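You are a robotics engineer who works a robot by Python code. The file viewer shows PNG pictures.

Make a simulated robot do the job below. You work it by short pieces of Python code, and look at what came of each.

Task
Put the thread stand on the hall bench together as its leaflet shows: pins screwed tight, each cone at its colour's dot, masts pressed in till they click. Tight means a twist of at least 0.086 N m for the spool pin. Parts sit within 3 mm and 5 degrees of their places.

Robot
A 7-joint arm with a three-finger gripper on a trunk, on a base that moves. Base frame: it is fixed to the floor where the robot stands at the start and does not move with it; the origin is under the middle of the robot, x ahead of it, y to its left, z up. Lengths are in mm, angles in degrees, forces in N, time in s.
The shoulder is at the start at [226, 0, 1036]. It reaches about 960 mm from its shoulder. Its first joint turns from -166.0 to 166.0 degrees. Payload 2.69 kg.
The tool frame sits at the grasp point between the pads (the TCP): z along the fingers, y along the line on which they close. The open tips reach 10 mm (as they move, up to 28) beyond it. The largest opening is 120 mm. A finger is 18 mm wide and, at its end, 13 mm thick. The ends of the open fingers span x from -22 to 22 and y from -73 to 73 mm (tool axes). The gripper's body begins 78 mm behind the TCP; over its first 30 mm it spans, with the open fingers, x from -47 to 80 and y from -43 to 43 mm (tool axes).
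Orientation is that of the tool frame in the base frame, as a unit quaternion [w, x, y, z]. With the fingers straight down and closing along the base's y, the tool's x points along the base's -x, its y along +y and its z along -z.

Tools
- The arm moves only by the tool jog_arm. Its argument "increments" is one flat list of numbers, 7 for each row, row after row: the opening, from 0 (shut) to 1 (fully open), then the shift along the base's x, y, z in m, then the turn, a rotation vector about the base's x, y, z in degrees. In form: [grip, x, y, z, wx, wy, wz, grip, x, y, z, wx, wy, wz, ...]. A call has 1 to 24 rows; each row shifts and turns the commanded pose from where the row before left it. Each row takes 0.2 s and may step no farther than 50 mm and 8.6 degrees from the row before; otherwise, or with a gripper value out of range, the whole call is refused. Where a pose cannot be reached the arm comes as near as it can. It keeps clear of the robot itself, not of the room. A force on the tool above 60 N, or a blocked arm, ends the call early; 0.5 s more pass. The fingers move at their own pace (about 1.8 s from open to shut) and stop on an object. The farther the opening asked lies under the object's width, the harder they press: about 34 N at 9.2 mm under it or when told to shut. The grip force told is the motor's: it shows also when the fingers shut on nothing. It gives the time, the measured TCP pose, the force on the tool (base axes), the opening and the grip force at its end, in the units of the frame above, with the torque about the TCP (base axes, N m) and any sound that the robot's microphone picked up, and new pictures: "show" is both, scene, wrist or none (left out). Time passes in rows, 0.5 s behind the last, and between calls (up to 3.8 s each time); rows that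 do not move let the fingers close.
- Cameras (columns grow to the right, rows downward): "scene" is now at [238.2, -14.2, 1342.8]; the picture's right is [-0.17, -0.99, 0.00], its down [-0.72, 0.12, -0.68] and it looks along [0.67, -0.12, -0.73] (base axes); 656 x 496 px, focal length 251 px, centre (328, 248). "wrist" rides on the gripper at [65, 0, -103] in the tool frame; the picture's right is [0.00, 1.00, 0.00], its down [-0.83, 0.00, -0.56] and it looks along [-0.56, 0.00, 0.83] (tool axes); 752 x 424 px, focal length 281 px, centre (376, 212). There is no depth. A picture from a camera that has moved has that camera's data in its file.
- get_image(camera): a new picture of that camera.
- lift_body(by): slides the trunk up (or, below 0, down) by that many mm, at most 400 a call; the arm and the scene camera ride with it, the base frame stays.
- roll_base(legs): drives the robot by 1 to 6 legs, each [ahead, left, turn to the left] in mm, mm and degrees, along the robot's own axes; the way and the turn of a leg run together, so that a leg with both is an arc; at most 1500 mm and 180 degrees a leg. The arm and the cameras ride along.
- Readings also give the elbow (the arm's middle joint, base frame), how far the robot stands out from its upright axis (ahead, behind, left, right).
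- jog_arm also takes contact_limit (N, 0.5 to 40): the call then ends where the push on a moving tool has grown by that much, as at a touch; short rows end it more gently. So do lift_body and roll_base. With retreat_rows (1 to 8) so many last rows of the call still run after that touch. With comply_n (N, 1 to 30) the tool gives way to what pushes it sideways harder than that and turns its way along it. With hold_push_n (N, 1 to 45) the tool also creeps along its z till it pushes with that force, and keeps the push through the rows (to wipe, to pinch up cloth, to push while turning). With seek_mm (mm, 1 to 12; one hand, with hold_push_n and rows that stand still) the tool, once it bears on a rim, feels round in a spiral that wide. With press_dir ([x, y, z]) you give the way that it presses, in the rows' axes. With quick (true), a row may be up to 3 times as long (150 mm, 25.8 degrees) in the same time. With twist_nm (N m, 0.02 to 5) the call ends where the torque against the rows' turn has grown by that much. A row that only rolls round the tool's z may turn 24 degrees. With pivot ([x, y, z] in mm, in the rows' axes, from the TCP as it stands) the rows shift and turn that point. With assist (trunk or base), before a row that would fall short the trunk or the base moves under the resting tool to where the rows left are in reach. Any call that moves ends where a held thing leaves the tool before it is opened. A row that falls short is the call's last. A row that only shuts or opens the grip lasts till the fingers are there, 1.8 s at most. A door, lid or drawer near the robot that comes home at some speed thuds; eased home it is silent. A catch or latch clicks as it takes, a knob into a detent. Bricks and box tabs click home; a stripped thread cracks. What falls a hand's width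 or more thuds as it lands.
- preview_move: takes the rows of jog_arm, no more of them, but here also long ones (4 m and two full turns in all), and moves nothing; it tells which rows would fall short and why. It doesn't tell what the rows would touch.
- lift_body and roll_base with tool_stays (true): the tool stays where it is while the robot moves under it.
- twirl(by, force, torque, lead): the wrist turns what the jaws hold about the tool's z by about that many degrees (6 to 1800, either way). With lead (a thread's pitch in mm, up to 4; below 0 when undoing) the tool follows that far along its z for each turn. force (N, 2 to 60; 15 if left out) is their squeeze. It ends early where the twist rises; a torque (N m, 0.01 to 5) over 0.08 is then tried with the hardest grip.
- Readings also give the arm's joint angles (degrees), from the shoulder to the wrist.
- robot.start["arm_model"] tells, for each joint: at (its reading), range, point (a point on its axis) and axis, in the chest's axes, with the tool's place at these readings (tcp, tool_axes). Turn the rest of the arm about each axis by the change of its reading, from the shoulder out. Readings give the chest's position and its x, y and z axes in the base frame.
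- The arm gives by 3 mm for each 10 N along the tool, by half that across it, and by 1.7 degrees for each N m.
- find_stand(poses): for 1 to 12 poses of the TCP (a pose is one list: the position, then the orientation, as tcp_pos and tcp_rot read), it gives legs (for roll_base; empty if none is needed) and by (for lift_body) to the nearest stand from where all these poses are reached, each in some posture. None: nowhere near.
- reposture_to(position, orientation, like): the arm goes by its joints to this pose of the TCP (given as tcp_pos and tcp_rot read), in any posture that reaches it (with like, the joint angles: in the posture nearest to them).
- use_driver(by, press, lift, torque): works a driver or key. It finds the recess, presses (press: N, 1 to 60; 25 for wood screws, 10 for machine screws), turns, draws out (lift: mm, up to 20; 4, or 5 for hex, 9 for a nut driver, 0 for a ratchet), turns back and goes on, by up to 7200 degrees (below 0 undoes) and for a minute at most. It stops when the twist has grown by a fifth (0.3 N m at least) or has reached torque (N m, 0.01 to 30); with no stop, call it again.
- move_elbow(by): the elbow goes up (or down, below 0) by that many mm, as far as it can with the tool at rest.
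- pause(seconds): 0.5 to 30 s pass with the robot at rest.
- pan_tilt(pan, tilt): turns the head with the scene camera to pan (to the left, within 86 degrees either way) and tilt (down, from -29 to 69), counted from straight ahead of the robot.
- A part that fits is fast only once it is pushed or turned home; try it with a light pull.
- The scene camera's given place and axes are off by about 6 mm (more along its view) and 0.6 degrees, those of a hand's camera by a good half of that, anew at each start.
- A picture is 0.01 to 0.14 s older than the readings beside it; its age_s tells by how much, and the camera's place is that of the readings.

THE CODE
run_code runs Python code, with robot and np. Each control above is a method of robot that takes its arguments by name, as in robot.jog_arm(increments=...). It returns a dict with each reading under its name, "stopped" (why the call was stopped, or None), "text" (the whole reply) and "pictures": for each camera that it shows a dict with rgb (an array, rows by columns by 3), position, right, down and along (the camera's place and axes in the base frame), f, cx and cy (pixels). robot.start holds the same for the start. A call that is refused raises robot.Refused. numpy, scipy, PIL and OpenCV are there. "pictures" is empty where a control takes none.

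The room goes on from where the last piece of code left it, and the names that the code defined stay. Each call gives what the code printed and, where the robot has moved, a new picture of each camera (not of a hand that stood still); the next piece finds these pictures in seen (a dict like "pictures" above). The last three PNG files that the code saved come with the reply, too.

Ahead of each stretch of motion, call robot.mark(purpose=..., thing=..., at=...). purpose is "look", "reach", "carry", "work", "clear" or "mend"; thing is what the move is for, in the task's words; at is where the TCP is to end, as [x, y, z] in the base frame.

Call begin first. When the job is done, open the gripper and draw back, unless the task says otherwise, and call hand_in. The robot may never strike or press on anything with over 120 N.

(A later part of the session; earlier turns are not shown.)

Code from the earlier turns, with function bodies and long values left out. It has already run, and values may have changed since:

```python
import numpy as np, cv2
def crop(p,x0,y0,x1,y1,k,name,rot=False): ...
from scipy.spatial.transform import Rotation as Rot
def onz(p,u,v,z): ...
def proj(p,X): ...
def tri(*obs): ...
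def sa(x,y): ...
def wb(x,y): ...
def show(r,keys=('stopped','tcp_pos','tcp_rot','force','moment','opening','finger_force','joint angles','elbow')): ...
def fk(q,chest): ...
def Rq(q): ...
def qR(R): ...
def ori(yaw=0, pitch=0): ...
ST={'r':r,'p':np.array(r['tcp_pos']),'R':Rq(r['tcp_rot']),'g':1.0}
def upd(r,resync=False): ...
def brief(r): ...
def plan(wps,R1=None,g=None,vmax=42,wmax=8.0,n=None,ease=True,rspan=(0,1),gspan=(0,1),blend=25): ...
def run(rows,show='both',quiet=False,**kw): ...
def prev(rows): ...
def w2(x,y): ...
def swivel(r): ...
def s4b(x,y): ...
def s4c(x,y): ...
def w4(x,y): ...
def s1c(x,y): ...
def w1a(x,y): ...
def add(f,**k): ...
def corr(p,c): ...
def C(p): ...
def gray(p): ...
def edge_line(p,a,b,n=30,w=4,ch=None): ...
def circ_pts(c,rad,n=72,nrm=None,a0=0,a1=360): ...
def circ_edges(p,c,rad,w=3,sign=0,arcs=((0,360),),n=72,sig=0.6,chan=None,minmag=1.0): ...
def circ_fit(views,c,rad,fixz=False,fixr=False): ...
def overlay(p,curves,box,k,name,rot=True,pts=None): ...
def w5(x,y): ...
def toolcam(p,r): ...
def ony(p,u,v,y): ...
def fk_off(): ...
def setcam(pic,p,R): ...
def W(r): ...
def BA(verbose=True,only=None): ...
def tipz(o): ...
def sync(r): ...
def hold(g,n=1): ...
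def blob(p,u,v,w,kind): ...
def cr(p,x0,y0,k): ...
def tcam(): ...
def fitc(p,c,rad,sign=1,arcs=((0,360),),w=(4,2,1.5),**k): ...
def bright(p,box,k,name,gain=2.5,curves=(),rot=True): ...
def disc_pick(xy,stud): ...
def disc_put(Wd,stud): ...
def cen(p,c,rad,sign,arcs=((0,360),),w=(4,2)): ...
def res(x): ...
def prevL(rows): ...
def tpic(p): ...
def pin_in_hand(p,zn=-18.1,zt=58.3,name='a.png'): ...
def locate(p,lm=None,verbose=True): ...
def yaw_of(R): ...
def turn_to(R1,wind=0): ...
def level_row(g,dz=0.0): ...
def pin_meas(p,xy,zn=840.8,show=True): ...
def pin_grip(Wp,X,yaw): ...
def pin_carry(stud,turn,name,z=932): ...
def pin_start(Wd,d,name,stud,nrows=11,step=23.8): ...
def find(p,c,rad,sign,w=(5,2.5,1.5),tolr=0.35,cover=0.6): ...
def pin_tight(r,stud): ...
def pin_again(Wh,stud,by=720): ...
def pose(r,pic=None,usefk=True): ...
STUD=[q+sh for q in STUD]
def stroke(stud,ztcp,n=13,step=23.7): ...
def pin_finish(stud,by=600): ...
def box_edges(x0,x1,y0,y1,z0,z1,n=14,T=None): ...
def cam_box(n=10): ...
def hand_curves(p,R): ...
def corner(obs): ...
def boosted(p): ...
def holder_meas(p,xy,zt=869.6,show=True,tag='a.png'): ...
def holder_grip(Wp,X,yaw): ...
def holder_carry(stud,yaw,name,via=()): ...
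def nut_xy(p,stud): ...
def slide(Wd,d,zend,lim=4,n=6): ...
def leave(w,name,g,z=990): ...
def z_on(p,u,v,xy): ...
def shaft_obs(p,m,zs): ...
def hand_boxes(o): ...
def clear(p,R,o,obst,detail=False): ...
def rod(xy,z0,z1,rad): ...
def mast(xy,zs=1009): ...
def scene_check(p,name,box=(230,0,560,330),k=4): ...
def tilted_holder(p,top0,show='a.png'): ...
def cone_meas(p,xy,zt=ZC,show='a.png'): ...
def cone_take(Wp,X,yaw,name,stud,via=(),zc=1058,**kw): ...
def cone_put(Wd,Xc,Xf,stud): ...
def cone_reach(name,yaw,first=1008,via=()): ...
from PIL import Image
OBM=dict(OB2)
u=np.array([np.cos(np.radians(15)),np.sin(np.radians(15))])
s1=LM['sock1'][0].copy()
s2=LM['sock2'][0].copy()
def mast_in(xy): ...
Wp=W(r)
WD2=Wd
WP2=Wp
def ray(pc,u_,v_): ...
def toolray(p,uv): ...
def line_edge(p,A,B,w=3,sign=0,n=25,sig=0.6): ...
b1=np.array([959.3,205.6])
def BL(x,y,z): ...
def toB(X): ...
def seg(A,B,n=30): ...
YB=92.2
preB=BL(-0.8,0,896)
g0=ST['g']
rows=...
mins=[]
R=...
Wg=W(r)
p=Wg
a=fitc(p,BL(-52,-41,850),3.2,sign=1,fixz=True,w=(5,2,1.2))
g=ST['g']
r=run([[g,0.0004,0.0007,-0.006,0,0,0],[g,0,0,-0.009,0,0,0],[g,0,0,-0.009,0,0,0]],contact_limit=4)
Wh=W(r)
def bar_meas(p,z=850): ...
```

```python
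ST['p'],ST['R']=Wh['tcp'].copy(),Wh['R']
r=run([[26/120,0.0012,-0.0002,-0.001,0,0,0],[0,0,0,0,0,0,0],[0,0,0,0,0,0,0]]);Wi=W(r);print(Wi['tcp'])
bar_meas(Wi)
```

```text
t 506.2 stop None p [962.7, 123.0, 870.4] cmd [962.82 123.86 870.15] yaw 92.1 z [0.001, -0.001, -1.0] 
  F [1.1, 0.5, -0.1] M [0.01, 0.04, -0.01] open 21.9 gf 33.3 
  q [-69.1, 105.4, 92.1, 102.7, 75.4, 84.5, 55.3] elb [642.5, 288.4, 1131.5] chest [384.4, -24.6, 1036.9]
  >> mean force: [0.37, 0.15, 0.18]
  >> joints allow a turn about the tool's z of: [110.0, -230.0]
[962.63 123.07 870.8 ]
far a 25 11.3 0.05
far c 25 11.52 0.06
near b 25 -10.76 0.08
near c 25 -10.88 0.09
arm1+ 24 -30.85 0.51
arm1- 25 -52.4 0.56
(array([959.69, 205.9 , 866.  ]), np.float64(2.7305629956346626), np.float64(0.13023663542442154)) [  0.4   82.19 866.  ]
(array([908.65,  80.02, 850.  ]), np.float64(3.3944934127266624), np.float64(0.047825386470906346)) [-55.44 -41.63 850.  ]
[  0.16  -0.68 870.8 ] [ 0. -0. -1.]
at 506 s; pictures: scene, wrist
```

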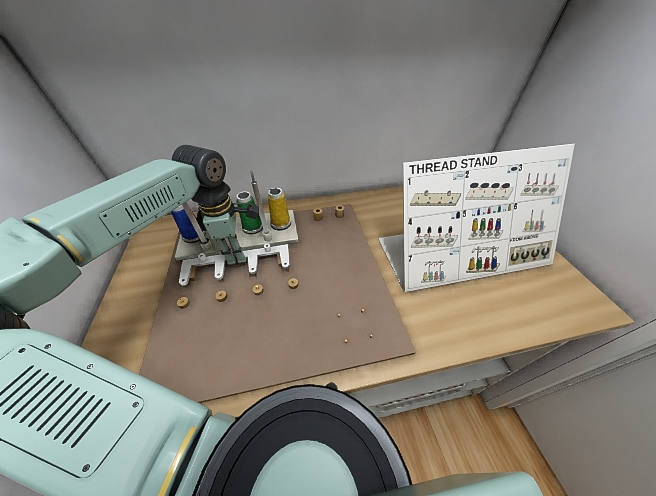

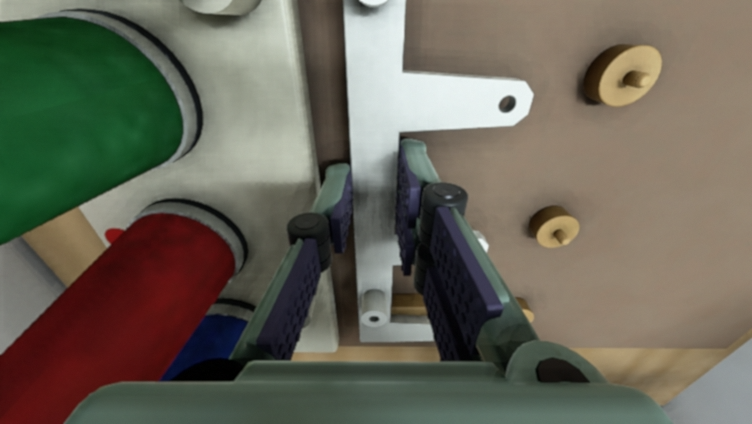

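```python
def feats(p):
    Ri=p['R'];T=lambda v:p['tcp']+Ri.apply(v);out={}
    for k,(v,rad) in FT.items():
        a=fitc(p,T(v),rad,sign=1,fixz=True,w=(4,1.5,1.2));out[k]=Ri.inv().apply(a[0]-p['tcp'])
    return out
Ri=Wi['R'].inv()
FT={'boss':(Ri.apply(np.array([959.69,205.9,866])-Wi['tcp']),3.0),'eye':(Ri.apply(np.array([908.65,80.02,850])-Wi['tcp']),3.3)}
print(FT,feats(Wi))
robot.mark(purpose="carry",thing="guide bar",at=[1013.4,124,1053])
ST['p'],ST['R']=Wi['tcp'].copy(),Wi['R']
r=run([[0,0,0,0.006,0,0,0],[0,-0.001,0,0.016,0,0,0],[0,-0.004,0,0.016,0,0,0]]);Wj=W(r);print(Wj['tcp'],feats(Wj))
```

```text
{'boss': (array([-82.89,  -0.17,   4.65]), 3.0), 'eye': (array([40.95, 55.62, 20.73]), 3.3)} {'boss': array([-82.89,  -0.17,   4.65]), 'eye': array([40.95, 55.62, 20.73])}
t 507.3 stop None p [958.6, 124.2, 909.4] cmd [957.63 123.07 908.8 ] yaw 92.1 z [0.004, -0.001, -1.0] 
  F [-0.4, -0.3, -0.6] M [0.0, -0.06, 0.01] open 21.9 gf 34.1 
  q [-70.1, 108.1, 88.6, 102.2, 72.1, 87.4, 55.9] elb [634.6, 287.9, 1149.0] chest [384.5, -24.5, 1036.9]
  >> joints allow a turn about the tool's z of: [120.0, -130.0]
[958.13 124.22 909.58] {'boss': array([-82.88,  -0.22,   4.65]), 'eye': array([40.98, 55.57, 20.73])}
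at 507 s; pictures: scene, wrist
```

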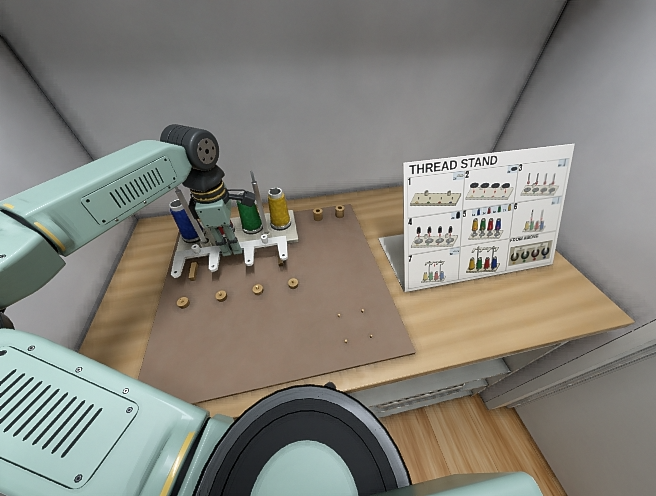

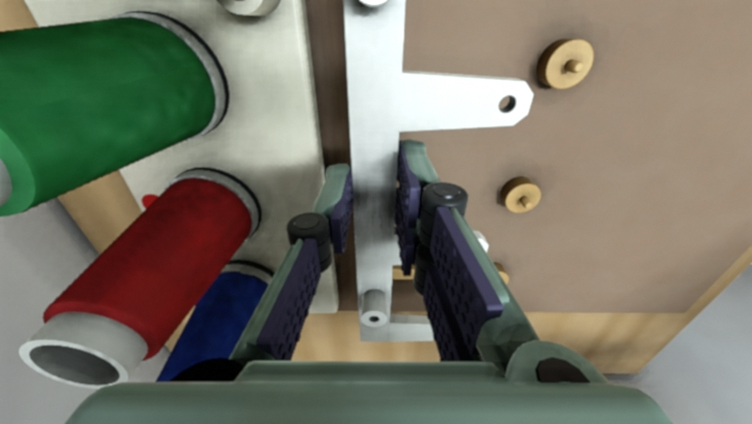

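```python
BARP=[]
for x in np.arange(-135.8,134.3,5):
    for y in(-11.2,0,10.8):
        for z in(20.7,28.7): BARP.append((x,y,z))
for xc in(-123.8,-41.8,40.2,122.2):
    for y in np.arange(11,68,5):
        for dx in(-11,11):
            for z in(20.7,28.7): BARP.append((xc+dx,y,z))
BARP=np.array(BARP)
from scipy.spatial import cKDTree
OP=np.vstack([v[0] for k,v in OBM.items() if not k.startswith('boss')]);OR=np.concatenate([v[1] for k,v in OBM.items() if not k.startswith('boss')])
OBM.pop('boss1',None);OBM.pop('boss2',None)
def barclear(p,R):
    X=p+R.apply(BARP);d=np.linalg.norm(X[:,None]-OP[None],axis=2)-OR[None];return d.min()
mid=(s1+s2)/2;pe=(s1-s2)[:2];pe/=np.linalg.norm(pe);px=np.array([pe[1],-pe[0]]);YP=np.degrees(np.arctan2(px[1],px[0]));print(mid,YP)
R1=ori(270+YP)
final=np.r_[mid[:2]-R1.apply([-0.85,-0.2,0])[:2],1053.2];print(final)
hov=np.r_[final[:2]-22*px,1090]
ST['p'],ST['R']=Wj['tcp'].copy(),Wj['R']
dyaw=270+YP-yaw_of(Wj['R']);print(dyaw)
# explicit rows: quick rise with a small retreat, the turn running all the while
n=23
wr=np.r_[0.35,0.7,np.ones(n-4),0.75,0.35];wr=wr/wr.sum()*dyaw;print(wr.max())
P0=ST['p']
ctrl=np.array([P0,[940,124,955],[922,124,1000],[910,124,1045],[906,124,1082],[908,124,1104],[914,124,1112]]+[[914+(hov[0]-914)*t,124+(hov[1]-124)*t,1112-(1112-hov[2])*max(0,(t-0.6)/0.4)**1.5] for t in np.linspace(0,1,n-5)[1:]])
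ctrl[1]=[948,124,932];ctrl[2]=[930,124,972];ctrl[3]=[916,124,1015];ctrl[4]=[908,124,1058];ctrl[5]=[906,124,1092];ctrl[6]=[910,124,1108]
print(len(ctrl))
rows=np.array([[0,*((ctrl[i+1]-ctrl[i])/1000),0,0,wr[i]] for i in range(n)])
# take out the small tilt on the way
Rend=Rot.from_rotvec([0,0,dyaw],degrees=True)*ST['R'];rows[-3:,4:]+=(R1*Rend.inv()).as_rotvec(degrees=True)/3
p=ST['p'].copy();R=ST['R']
for w in rows:
    p=p+w[1:4]*1000;R=Rot.from_rotvec(w[4:],degrees=True)*R
    print(p.round(1),round(yaw_of(R)),round(barclear(p,R),1),round(float(clear(p,R,22,OBM)),1))
print(prev(rows))
```

```text
[1013.39  123.95  867.87] 2.1886270547913154
[1013.56  124.8  1053.2 ]
179.99591028162723
8.51044493057339
24
[948. 124. 932.] 95 43.6 42.2
[930. 124. 972.] 101 51.8 54.2
[ 916.  124. 1015.] 110 49.9 75.6
[ 908.  124. 1058.] 118 40.2 89.3
[ 906.  124. 1092.] 127 26.9 103.2
[ 910.  124. 1108.] 135 23.6 101.9
[ 918.6  124.  1112. ] 144 27.1 96.0
[ 923.1  124.  1112. ] 152 28.4 92.5
[ 927.7  124.  1112. ] 161 26.8 89.6
[ 932.3  124.  1112. ] 169 29.4 86.2
[ 936.8  124.  1112. ] 178 39.8 81.6
[ 941.4  124.  1112. ] -174 37.5 78.5
[ 945.9  124.  1112. ] -165 40.1 77.0
[ 950.5  124.  1112. ] -157 43.0 77.0
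[ 955.1  124.  1112. ] -148 38.7 77.4
[ 959.6  124.  1112. ] -140 32.2 74.8
[ 964.2  124.  1111.1] -131 27.2 69.2
[ 968.8  124.  1109. ] -123 24.1 63.4
[ 973.3  124.  1106.2] -114 21.1 59.0
[ 977.9  124.  1102.8] -106 17.8 56.6
[ 982.4  124.  1099. ] -97 15.1 56.2
[ 987.   124.  1094.7] -91 13.9 57.1
[ 991.6  124.  1090. ] -88 10.4 55.9
every row is in reach
at 507 s; pictures: scene, wrist
```

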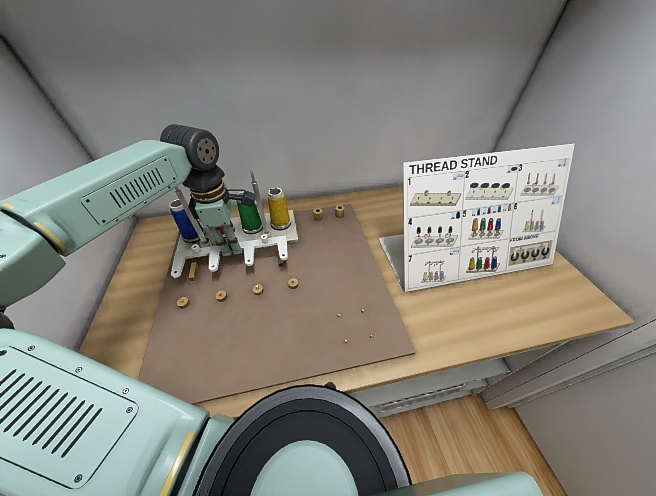

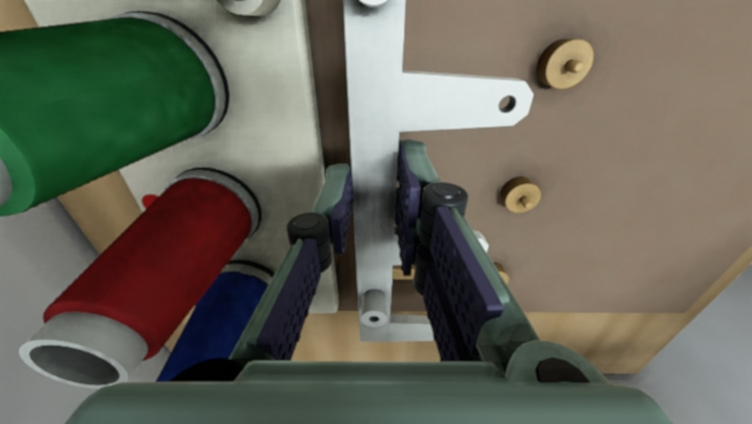

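```python
r=run(rows);Wk=W(r);print(Wk['tcp'],yaw_of(Wk['R']),Wk['R'].apply([0,0,1]),feats(Wk))
Sk=r['pictures']['scene']
Image.fromarray(Wk['rgb'][220:350,320:450]).resize((1040,1040),Image.BICUBIC).save('a.png')
Image.fromarray(Sk['rgb'][120:260,130:320]).resize((1330,980),Image.BICUBIC).save('b.png')
```

```text
t 512.3 stop None p [991.6, 122.6, 1088.4] cmd [ 991.57  123.96 1090.  ] yaw -87.9 z [0.006, -0.003, -1.0] 
  F [0.2, -0.8, -0.8] M [0.0, 0.01, -0.02] open 21.9 gf 33.7 
  q [-61.1, 117.9, 78.0, 78.8, 63.9, 105.6, -116.4] elb [665.5, 233.3, 1210.5] chest [384.4, -24.5, 1036.6]
  >> joints allow a turn about the tool's z of: [290.0, -50.0]
[ 991.94  122.96 1088.57] -87.83047072787033 [ 0. -0. -1.] {'boss': array([-82.76,  -0.13,   4.65]), 'eye': array([41.08, 55.3 , 20.73])}
at 512 s; pictures: scene, wrist, a.png, b.png
```

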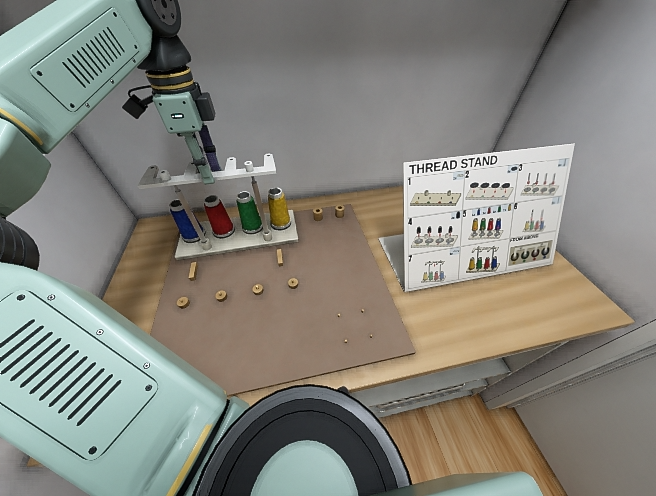

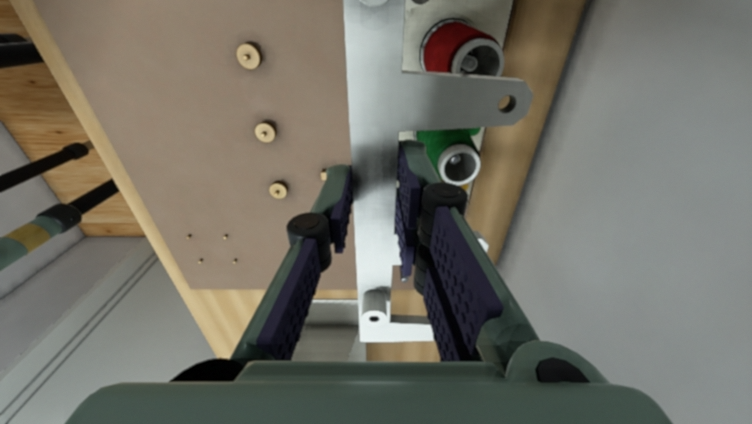

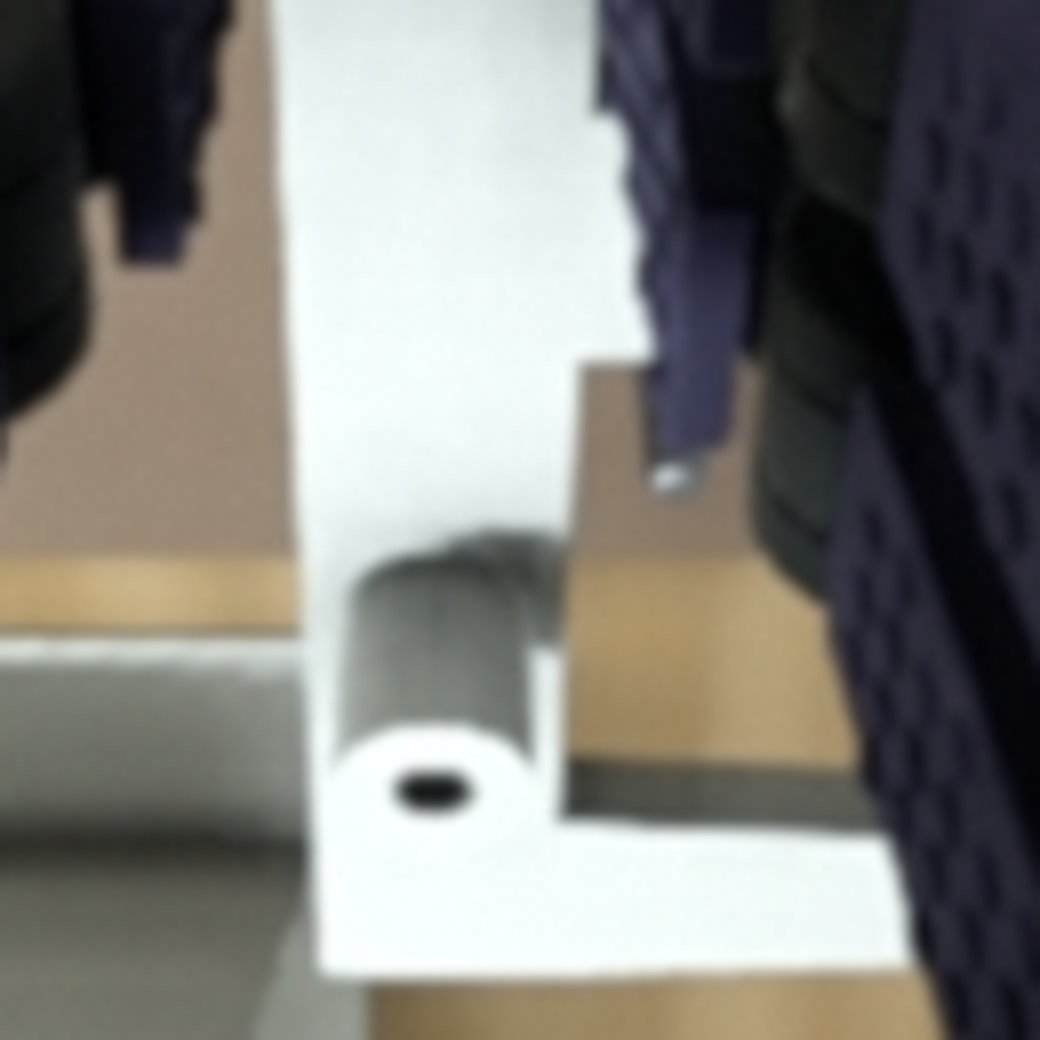

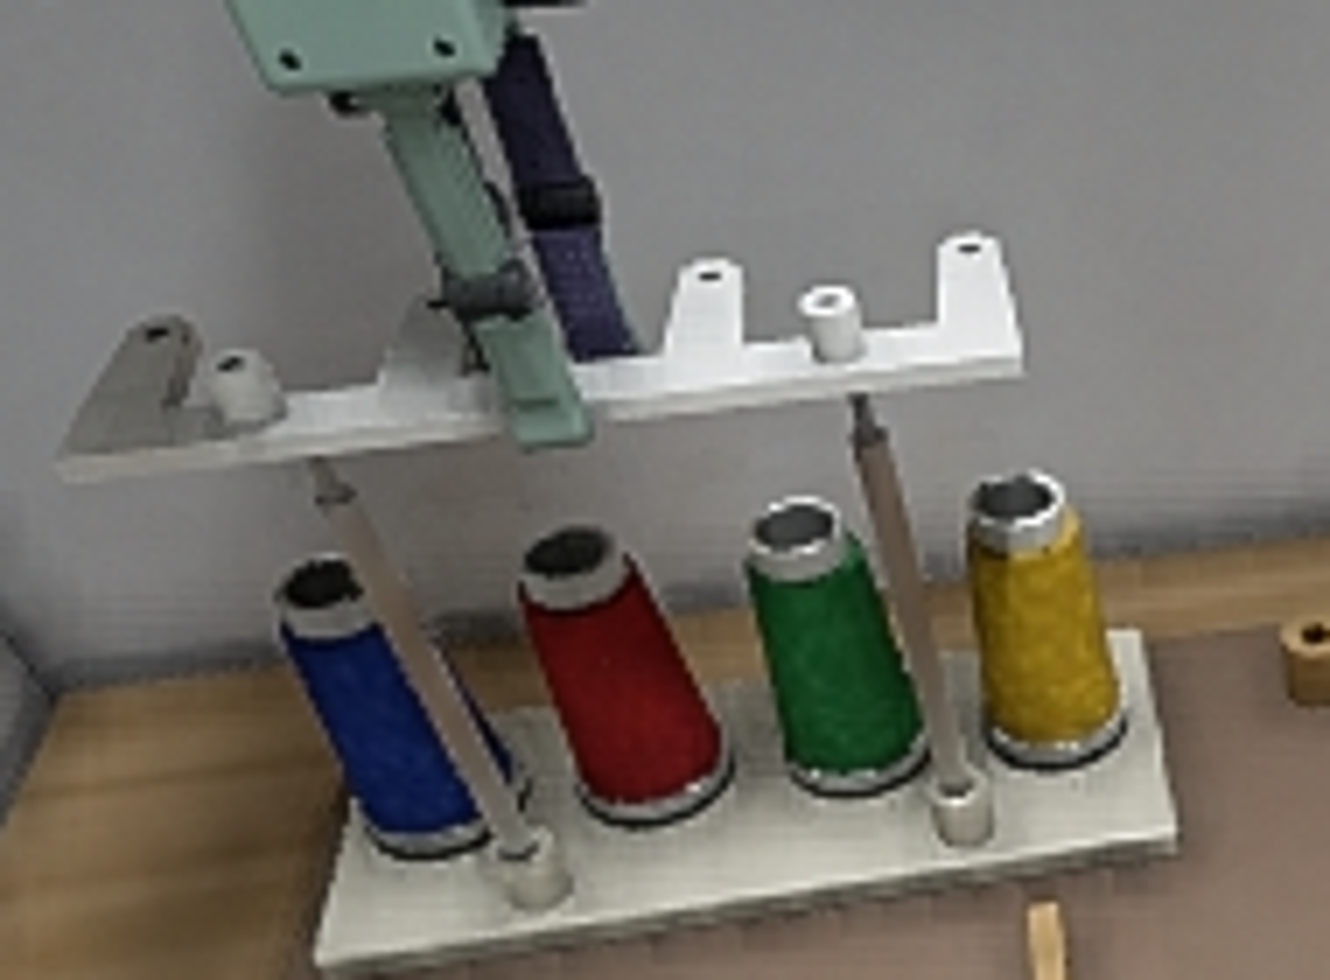

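```python
p=Wk
# stub top height from the in-hand picture of mast 2
g=gray(WP2);print(np.round(g[300:322,370:382]).astype(int))
for v in (309,310,311,312):
    o,d=toolray(WP2,(376.3,v));t=(0-o[0])/d[0];print(v,(o+t*d).round(1),WP2['tcp'][2]-(o+t*d)[2])
for z in (1053,1054,1055): print(z,onz(C(p),404.4,280.0,z))
print('pred',proj(C(p),np.r_[s2[:2],1054.5]))
for i in (1,2):
    a=fitc(p,np.r_[STUD[i][:2],956.8],14.3,sign=1,fixz=True,w=(3,1.5),arcs=((0,360),) if i==1 else ((0,180),));print(i,a[:3],a[0][:2]-STUD[i][:2])
# pegs' wooden discs as landmarks
for q in (Wg,Wh,Wi,Wj):
    for uv in ([(592,68),(536,208)] if q is Wg else [(628,72),(557,228)] if q in [Wh] and False else []):
        pass
```

```text
[[ 94  95  98  98  99  96  93  88  84  79  75  71]
 [ 96  99  99 100 100  96  92  88  84  80  76  69]
 [ 97 100 101 101 101  98  95  89  86  80  75  70]
 [ 98 100 102 103 102  99  97  90  87  79  76  72]
 [ 96  99 101 103 101 100  96  91  88  83  76  73]
 [ 95  98 101 102 103 101  98  93  89  84  78  74]
 [ 94  96 101 103 102 102  98  94  89  85  80  74]
 [ 93  95  99 101 103 103 101  94  91  86  80  75]
 [ 90  95  98 102 103 103 100  96  91  87  81  76]
 [ 89  91  97  99  99  98  96  93  90  85  80  75]
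 [ 88  90  91  92  89  88  85  84  82  82  78  76]
 [ 84  82  80  77  77  75  75  76  76  77  76  76]
 [ 79  77  74  72  69  71  72  71  73  74  74  74]
 [ 75  73  73  73  72  71  71  73  74  73  74  74]
 [ 74  73  73  73  74  72  74  74  73  75  74  74]
 [ 78  73  73  74  74  73  74  75  75  73  73  75]
 [ 91  80  75  73  73  74  75  75  74  75  76  83]
 [109  96  86  80  76  76  76  76  78  82  88  99]
 [120 116 108 100  92  91  90  92  94  99 104 112]
 [123 122 120 117 114 111 113 113 114 115 116 117]
 [122 124 124 122 123 121 122 121 122 120 119 119]
 [124 123 124 123 123 123 124 121 122 120 120 118]]
309 [  0.   1. -50.] 1051.3041612562938
310 [  0.    1.  -50.4] 1051.6481953790292
311 [  0.    1.  -50.7] 1051.9898541251164
312 [  0.    1.  -51.1] 1052.3291620110285
1053 [1016.19   41.68 1053.  ]
1054 [1016.     42.77 1054.  ]
1055 [1015.8    43.87 1055.  ]
pred [405.1  281.28]
1 (array([1070.96,   85.45,  956.8 ]), np.float64(14.16331273150208), np.float64(0.10292764683050701)) [ 0.14 -0.05]
2 (array([1068.53,  166.65,  956.8 ]), np.float64(14.496728564733193), np.float64(0.02036203809564275)) [ 0.84 -0.75]
Traceback (most recent call last):
  File "code131", line 12, in <module>
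    for uv in ([(592,68),(536,208)] if q is Wg else [(628,72),(557,228)] if q in [Wh] and False else []):
                                                                            ^^^^^^^^^
ValueError: The truth value of an array with more than one element is ambiguous. Use a.any() or a.all()
at 512 s; pictures: none, as the robot has not moved
```

```python
def spine_tool(p):
    T=lambda v:p['tcp']+p['R'].apply(v);out={}
    for nm,A,B in (('L1',(60,-11.2),(20,-11.2)),('L2',(-60,-11.2),(-125,-11.2)),('R1',(70,10.8),(56,10.8)),('R2',(-58,10.8),(-72,10.8))):
        E=line_edge(p,T([*A,20.7]),T([*B,20.7]),w=3);Q=[]
        for e in E:
            o,d=toolray(p,e);Q.append(o+d*(20.7-o[2])/d[2])
        Q=np.array(Q);out[nm]=(np.median(Q[:,0]).round(1),np.median(Q[:,1]).round(2),Q[:,1].std().round(2))
    return out
for q in (Wi,Wj,Wk): print(spine_tool(q))
H2=np.array([-82.8,-0.17,28.7]);H1=np.array([81.1,-0.1,28.7])
h2=Wk['tcp']+Wk['R'].apply(H2);h1=Wk['tcp']+Wk['R'].apply(H1)
T2=np.r_[s2[:2]+[-0.15,-0.2],1053];T1=np.r_[s1[:2]+[-0.15,-0.2],1053]
print(h2,h1,T2-h2,T1-h1,Wk['R'].apply([0,0,1])*1000)
# mast 1 check in the picture taken over socket 2
print(shaft_obs(WD2,s1[:2],range(880,1022,20)))
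```

```text
{'L1': (np.float64(40.0), np.float64(-11.08), np.float64(0.05)), 'L2': (np.float64(-92.5), np.float64(-11.26), np.float64(0.12)), 'R1': (np.float64(63.0), np.float64(10.95), np.float64(0.06)), 'R2': (np.float64(-65.0), np.float64(11.18), np.float64(0.09))}
{'L1': (np.float64(40.0), np.float64(-11.07), np.float64(0.04)), 'L2': (np.float64(-88.5), np.float64(-11.2), np.float64(0.35)), 'R1': (np.float64(63.0), np.float64(10.92), np.float64(0.04)), 'R2': (np.float64(-65.0), np.float64(11.12), np.float64(0.18))}
{'L1': (np.float64(40.0), np.float64(-10.93), np.float64(0.07)), 'L2': (np.float64(-92.5), np.float64(-11.2), np.float64(0.12)), 'R1': (np.float64(63.0), np.float64(10.36), np.float64(0.34)), 'R2': (np.float64(-65.0), np.float64(10.8), np.float64(0.1))}
[ 995.01   40.17 1060.01] [ 988.88  203.96 1059.73] [21.35  1.67 -7.01] [21.23  1.69 -6.73] [   3.78   -1.54 -999.99]
[(880, np.float64(0.65), np.float64(14.1), [-0.95, 0.32]), (900, np.float64(-0.95), np.float64(11.5), [-0.95, 0.32]), (920, np.float64(-1.3), np.float64(11.2), [-0.95, 0.32]), (940, np.float64(-1.45), np.float64(15.1), [-0.95, 0.32]), (960, np.float64(-2.55), np.float64(16.1), [-0.95, 0.32]), (980, np.float64(-0.1), np.float64(11.6), [-0.95, 0.32]), (1000, np.float64(0.55), np.float64(12.9), [-0.95, 0.32]), (1020, np.float64(-0.1), np.float64(11.6), [-0.95, 0.32])]
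at 512 s; pictures: none, as the robot has not moved
```

```python
ST['p'],ST['R']=Wk['tcp'].copy(),Wk['R']
rows=plan([Wk['tcp']+[21.4,1.65,-2]],R1,n=3)
r=run(rows);Wn=W(r);print(Wn['tcp'],yaw_of(Wn['R']),Wn['R'].apply([0,0,1])*1000,feats(Wn))
def cone_chk(p):
    a=fitc(p,np.r_[1070.96,85.45,956.8],14.3,sign=1,fixz=True,w=(3,1.5),arcs=((-90,90),),fixr=True);print('green',a[:3],a[0][:2]-[1070.96,85.45])
cone_chk(Wk);cone_chk(Wn)
h2=Wn['tcp']+Wn['R'].apply(H2);h1=Wn['tcp']+Wn['R'].apply(H1);print(T2-h2,T1-h1)
Sn=r['pictures']['scene']
Image.fromarray(Sn['rgb'][140:215,140:290]).resize((1500,750),Image.BICUBIC).save('b.png')
```

```text
t 513.1 stop None p [1013.8, 124.9, 1086.8] cmd [1013.34  124.61 1086.57] yaw -88.1 z [0.003, -0.003, -1.0] 
  F [0.2, 0.5, -0.7] M [-0.07, 0.02, 0.0] open 21.9 gf 33.6 
  q [-57.3, 117.5, 80.1, 73.4, 65.3, 106.0, -114.2] elb [682.5, 224.9, 1206.3] chest [384.4, -24.5, 1036.6]
  >> joints allow a turn about the tool's z of: [290.0, -60.0]
[1013.77  124.51 1086.86] -87.86569181215594 [    1.67    -2.6  -1000.  ] {'boss': array([-82.76,  -0.13,   4.65]), 'eye': array([41.01, 55.48, 20.73])}
green (array([1070.79,   85.49,  956.8 ]), 14.3, np.float64(0.04651185531112066)) [-0.17  0.04]
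green (array([1071.21,   85.01,  956.8 ]), 14.3, np.float64(0.09359487592386613)) [ 0.25 -0.44]
[-0.37  0.16 -5.38] [-0.59  0.17 -4.95]
at 513 s; pictures: scene, wrist, b.png
```

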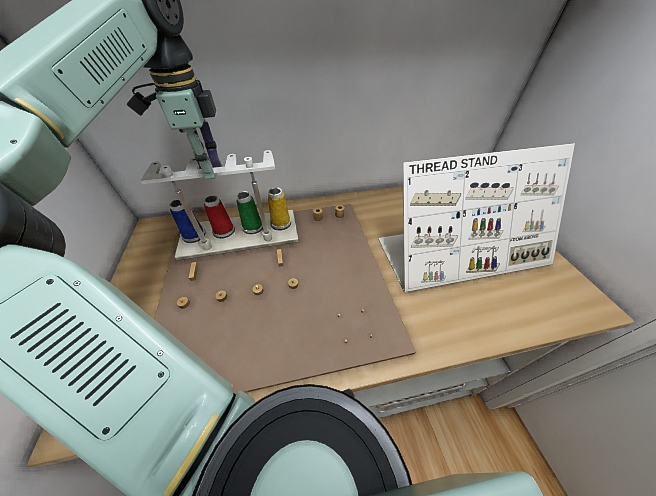

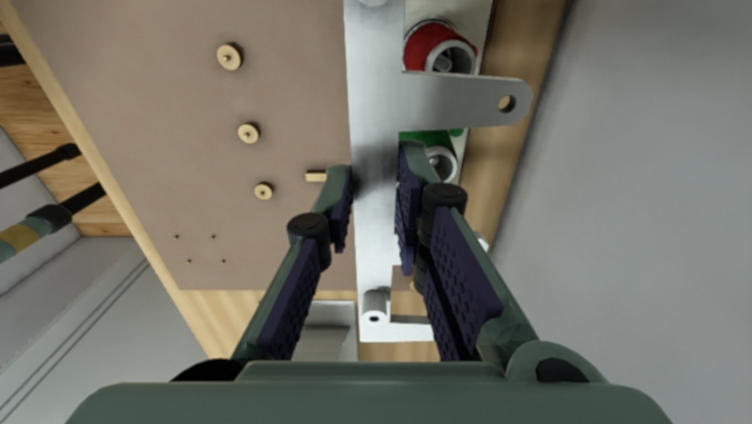

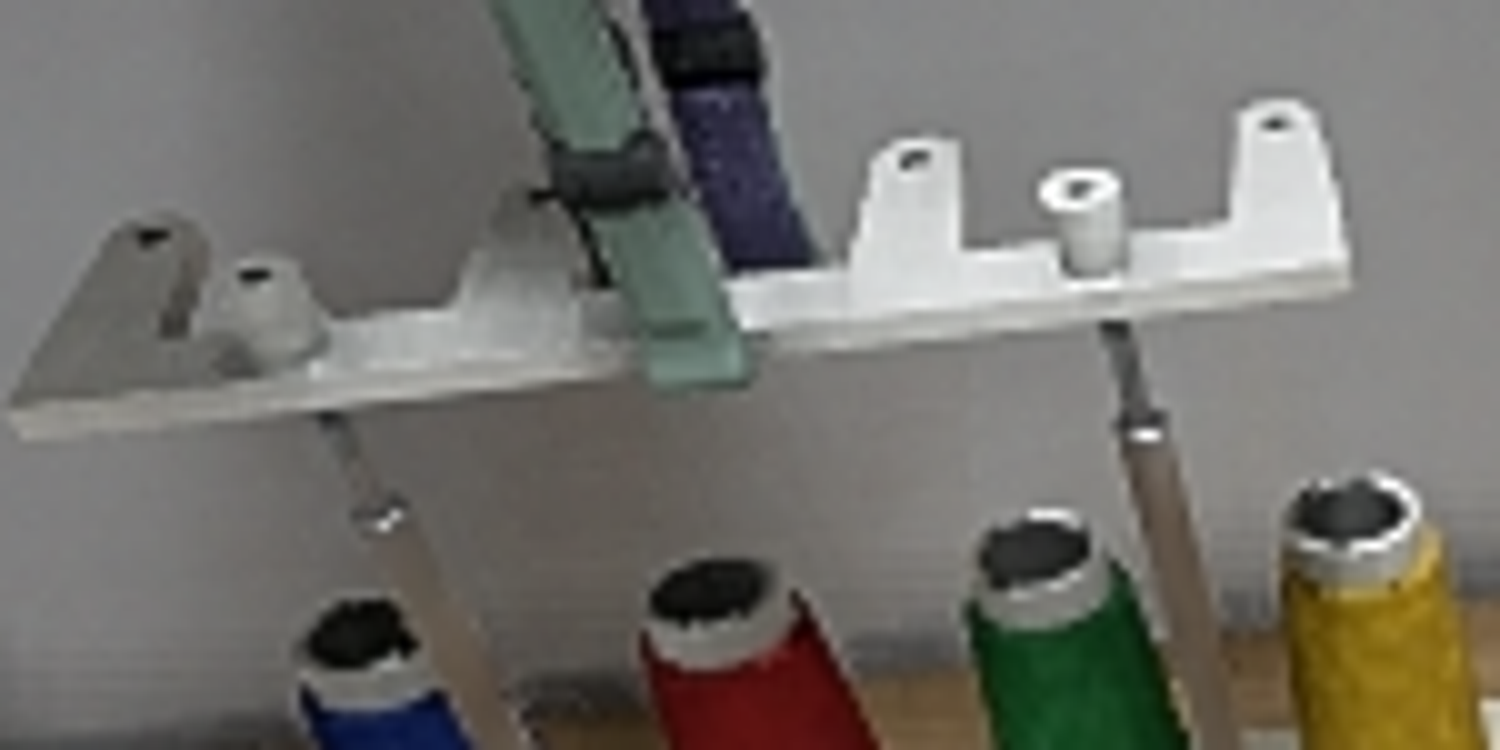

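```python
ds=[]
for uv in ((248,55),(265,131),(278,190)):
    c0=onz(C(Wk),*uv,837);a=fitc(Wk,c0,12,sign=-1,fixz=True,w=(3,1.5));b=fitc(Wn,a[0],a[1],sign=-1,fixz=True,w=(2,1.5));print(a[:3],b[0]-a[0]);ds.append(b[0]-a[0])
e=np.mean(ds,0)[:2]
d=(T2-h2+T1-h1)[:2]/2+0.35*e+0.25*np.array([0.42,-0.48]);print(e,d)
assert np.abs(d).max()<1.5
ST['p'],ST['R']=Wn['tcp'].copy(),Wn['R']
rows=[[0,d[0]/1000,d[1]/1000,-0.002,0,0,0]]+[[0,0,0,-0.002,0,0,0]]*4+[[0,0,0,-0.005,0,0,0]]*5+[[0,0,0,-0.002,0,0,0]]
r=run(rows,contact_limit=4);Wo=W(r);print(Wo['tcp'],Wo['tcp'][2]-28.7,feats(Wo))
So=r['pictures']['scene']
Image.fromarray(So['rgb'][140:215,140:290]).resize((1500,750),Image.BICUBIC).save('b.png')
```

```text
(array([850.59, 154.02, 837.  ]), np.float64(12.137330414844753), np.float64(0.10690435782252593)) [ 0.04 -0.32  0.  ]
(array([853.57,  68.59, 837.  ]), np.float64(12.214780896061637), np.float64(0.20402921360952792)) [ 0.09 -0.39  0.  ]
(array([856.85, -16.9 , 837.  ]), np.float64(12.310221354935802), np.float64(0.21676748134873086)) [ 0.02 -0.43  0.  ]
[ 0.05 -0.38] [-0.36 -0.09]
t 515.9 stop stopped in row 11: the force on the tool changed by as much as was asked; the commanded pose now lies on the row's line, as far along as the tool got p [1013.5, 125.2, 1054.5] cmd [1013.5  125.2 1054.5] yaw -87.9 z [0.006, -0.003, -1.0] 
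  F [-0.1, -0.3, 0.2] M [0.0, 0.01, 0.0] open 21.9 gf 34.4 
  q [-58.7, 115.4, 81.3, 77.7, 66.4, 102.9, -115.7] elb [681.8, 233.9, 1197.1] chest [384.3, -24.6, 1036.5]
  >> joints allow a turn about the tool's z of: [290.0, -60.0]
  >> stopped in row 11: the force on the tool changed by as much as was asked; the commanded pose now lies on the row's line, as far along as the tool got
[1013.25  124.05 1054.79] 1026.0897276854823 {'boss': array([-82.91,  -0.13,   4.65]), 'eye': array([41.  , 55.28, 20.73])}
at 516 s; pictures: scene, wrist, b.png
```

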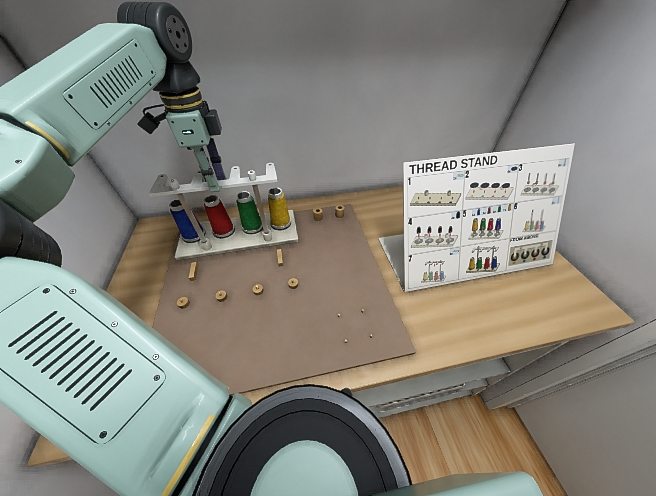

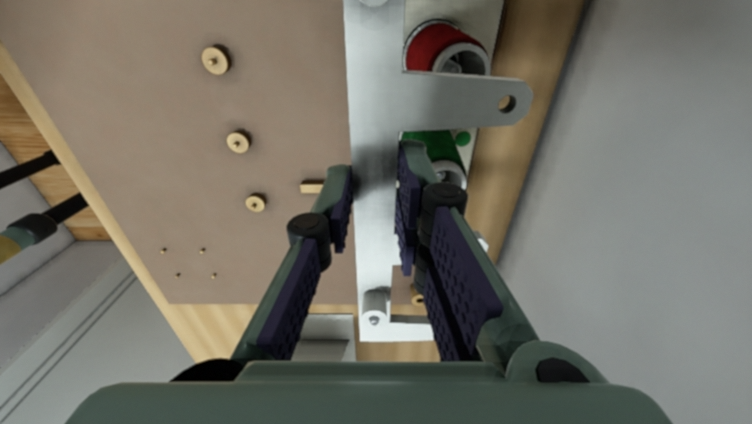

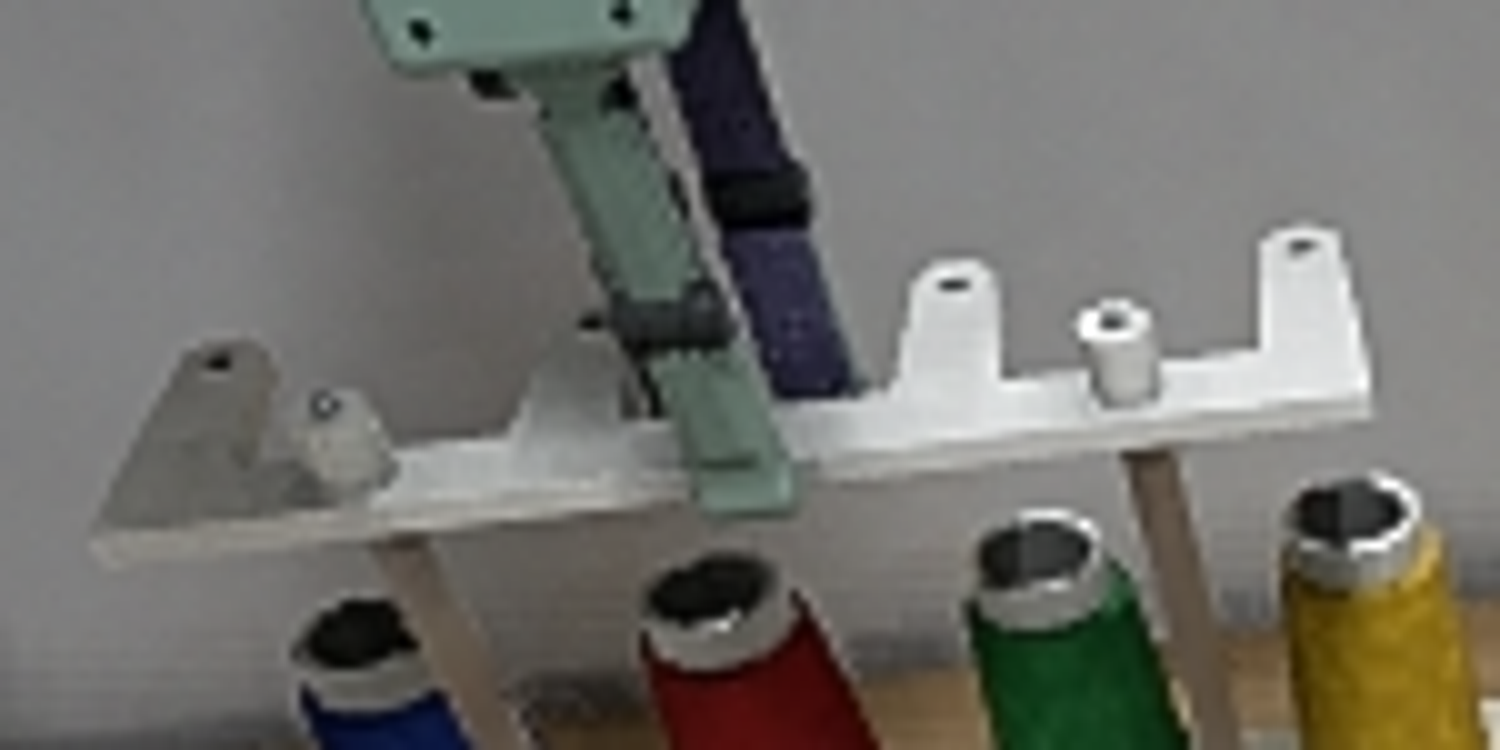

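```python
for v in (246,248,250):
    o,d=toolray(WP2,(376.3,v));t=(0-o[0])/d[0];print(v,WP2['tcp'][2]-(o+t*d)[2])
Image.fromarray(WP2['rgb'][225:325,350:400]).resize((500,1000),Image.BICUBIC).save('a.png')
robot.mark(purpose="work",thing="guide bar",at=[1013.3,124.1,1053])
r=run([[0,0,0,-0.002,0,0,0],[0,0,0,-0.0025,0,0,0],[0,0,0,0,0,0,0],[0,0,0,0,0,0,0]]);Wq=W(r);print(Wq['tcp'],Wq['tcp'][2]-28.7,feats(Wq))
Image.fromarray(Wq['rgb'][275:345,345:405]).resize((900,1050),Image.BICUBIC).save('b.png')
```

```text
246 1023.4557823921909
248 1024.577777877524
250 1025.6801466489308
t 516.7 stop None p [1013.3, 125.2, 1054.5] cmd [1013.5  125.2 1050. ] yaw -87.9 z [0.007, -0.001, -1.0] 
  F [0.6, -0.6, 10.0] M [0.03, 0.09, 0.02] open 21.9 gf 34.3 
  q [-58.8, 115.4, 81.3, 77.8, 66.5, 102.7, -115.7] elb [681.5, 237.7, 1196.2] chest [383.2, -23.4, 1036.5]
  >> mean force: [0.71, -0.53, 9.24]
  >> joints allow a turn about the tool's z of: [290.0, -60.0]
[1013.77  124.58 1055.09] 1026.3938107648794 {'boss': array([-82.91,  -0.14,   4.65]), 'eye': array([41.  , 55.25, 20.73])}
at 517 s; pictures: scene, wrist, a.png, b.png
```

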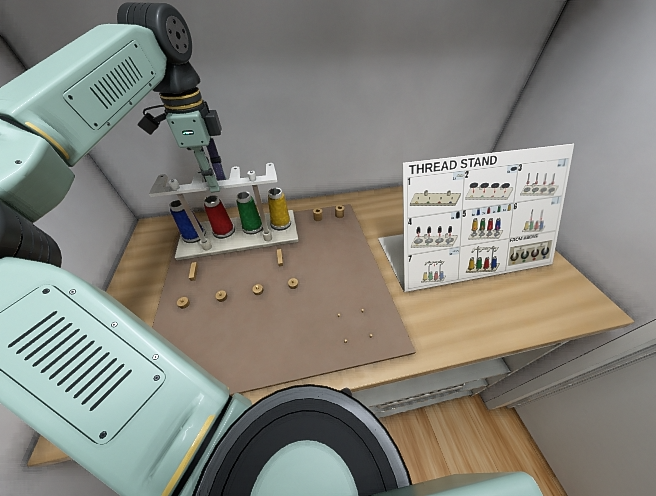

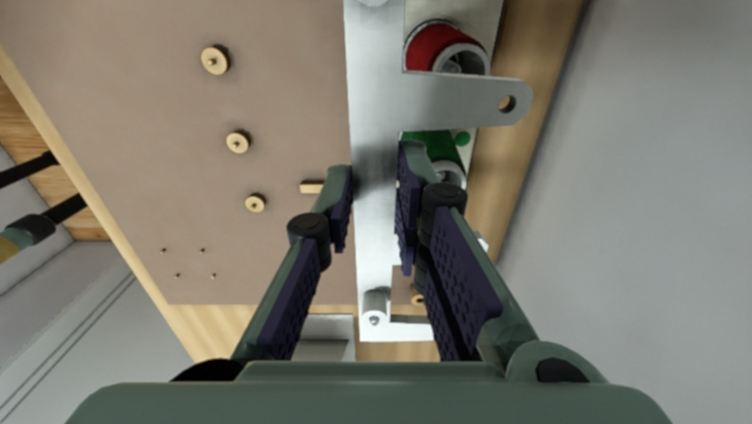

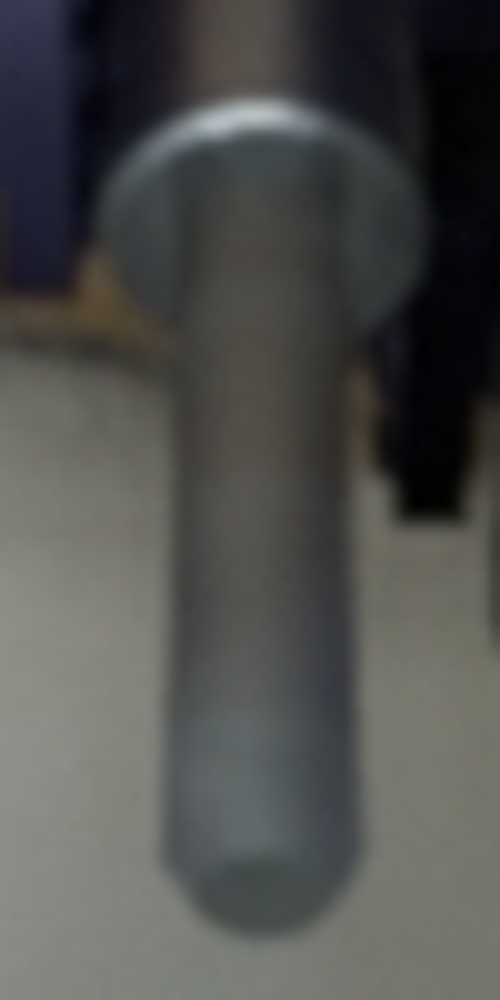

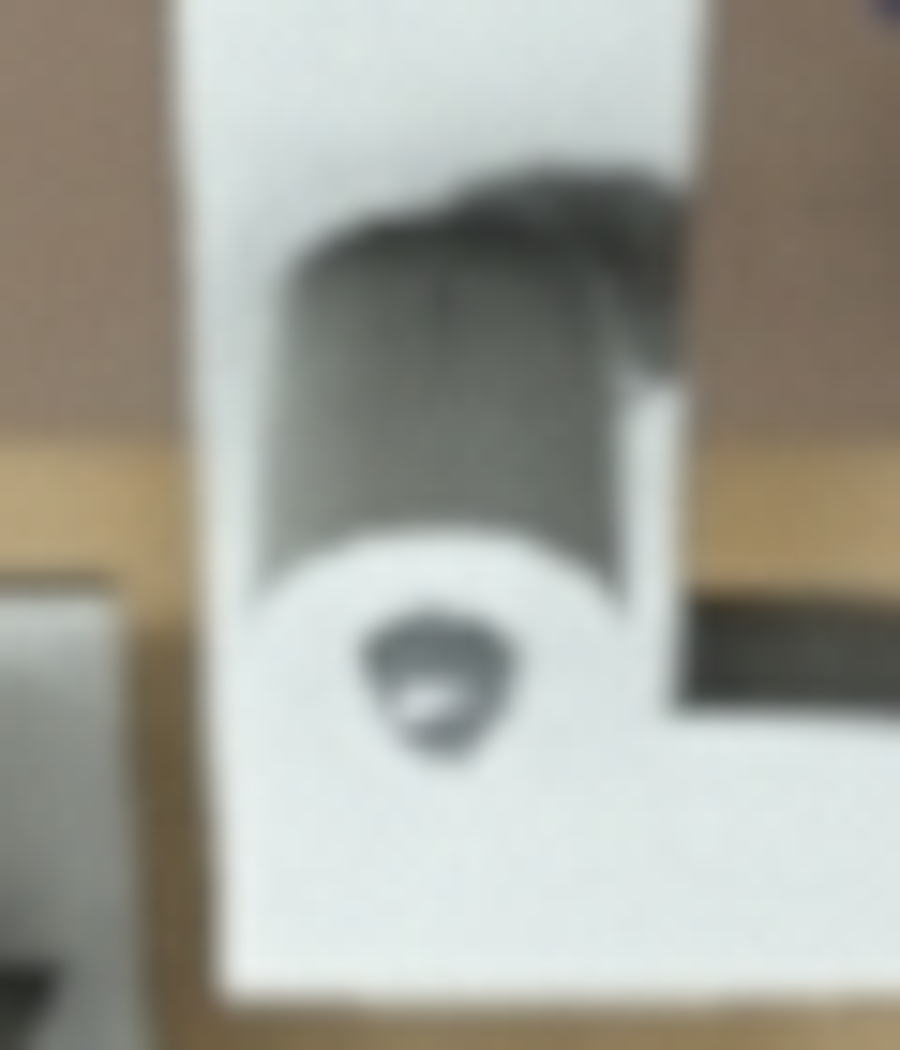

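```python
robot.mark(purpose="clear",thing="guide bar",at=[880,110,1130])
ST['p'],ST['R']=Wq['tcp']+[0,0,-4.5],Wq['R']
r=run([[0,0,0,0.0045,0,0,0],[38/120,0,0,0,0,0,0]],quiet=True,show=None);print(r['opening'],r['force'])
assert r['opening']>33
rows=plan([[1013.5,124.5,1115],[880,110,1130]],None,g=1.0,gspan=(0.25,1),blend=25,vmax=40)
print(rows.round(3))
r=run(rows);Wz=W(r);Sz=r['pictures']['scene']
Image.fromarray(Sz['rgb'][140:320,130:360]).resize((1380,1080),Image.BICUBIC).save('a.png')
```

```text
38.4 [0.3, 0.1, -0.1]
[[ 0.32 -0.   -0.    0.01  0.    0.    0.  ]
 [ 0.32 -0.   -0.    0.03  0.    0.    0.  ]
 [ 0.47 -0.03 -0.    0.02  0.    0.    0.  ]
 [ 0.65 -0.04 -0.    0.    0.    0.    0.  ]
 [ 0.82 -0.04 -0.    0.    0.    0.    0.  ]
 [ 0.95 -0.03 -0.    0.    0.    0.    0.  ]
 [ 1.   -0.01 -0.    0.    0.    0.    0.  ]]
t 519.4 stop None p [879.8, 110.5, 1131.1] cmd [ 880.  110. 1130.] yaw -88.1 z [0.003, -0.003, -1.0] 
  F [0.5, 0.1, 0.1] M [0.01, -0.01, -0.02] open 119.8 gf 0.1 
  q [-75.3, 116.9, 61.3, 96.4, 57.4, 111.8, -126.7] elb [593.5, 271.6, 1209.3] chest [384.5, -23.8, 1036.7]
  >> joints allow a turn about the tool's z of: [300.0, 0.0]
at 519 s; pictures: scene, wrist, a.png
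```

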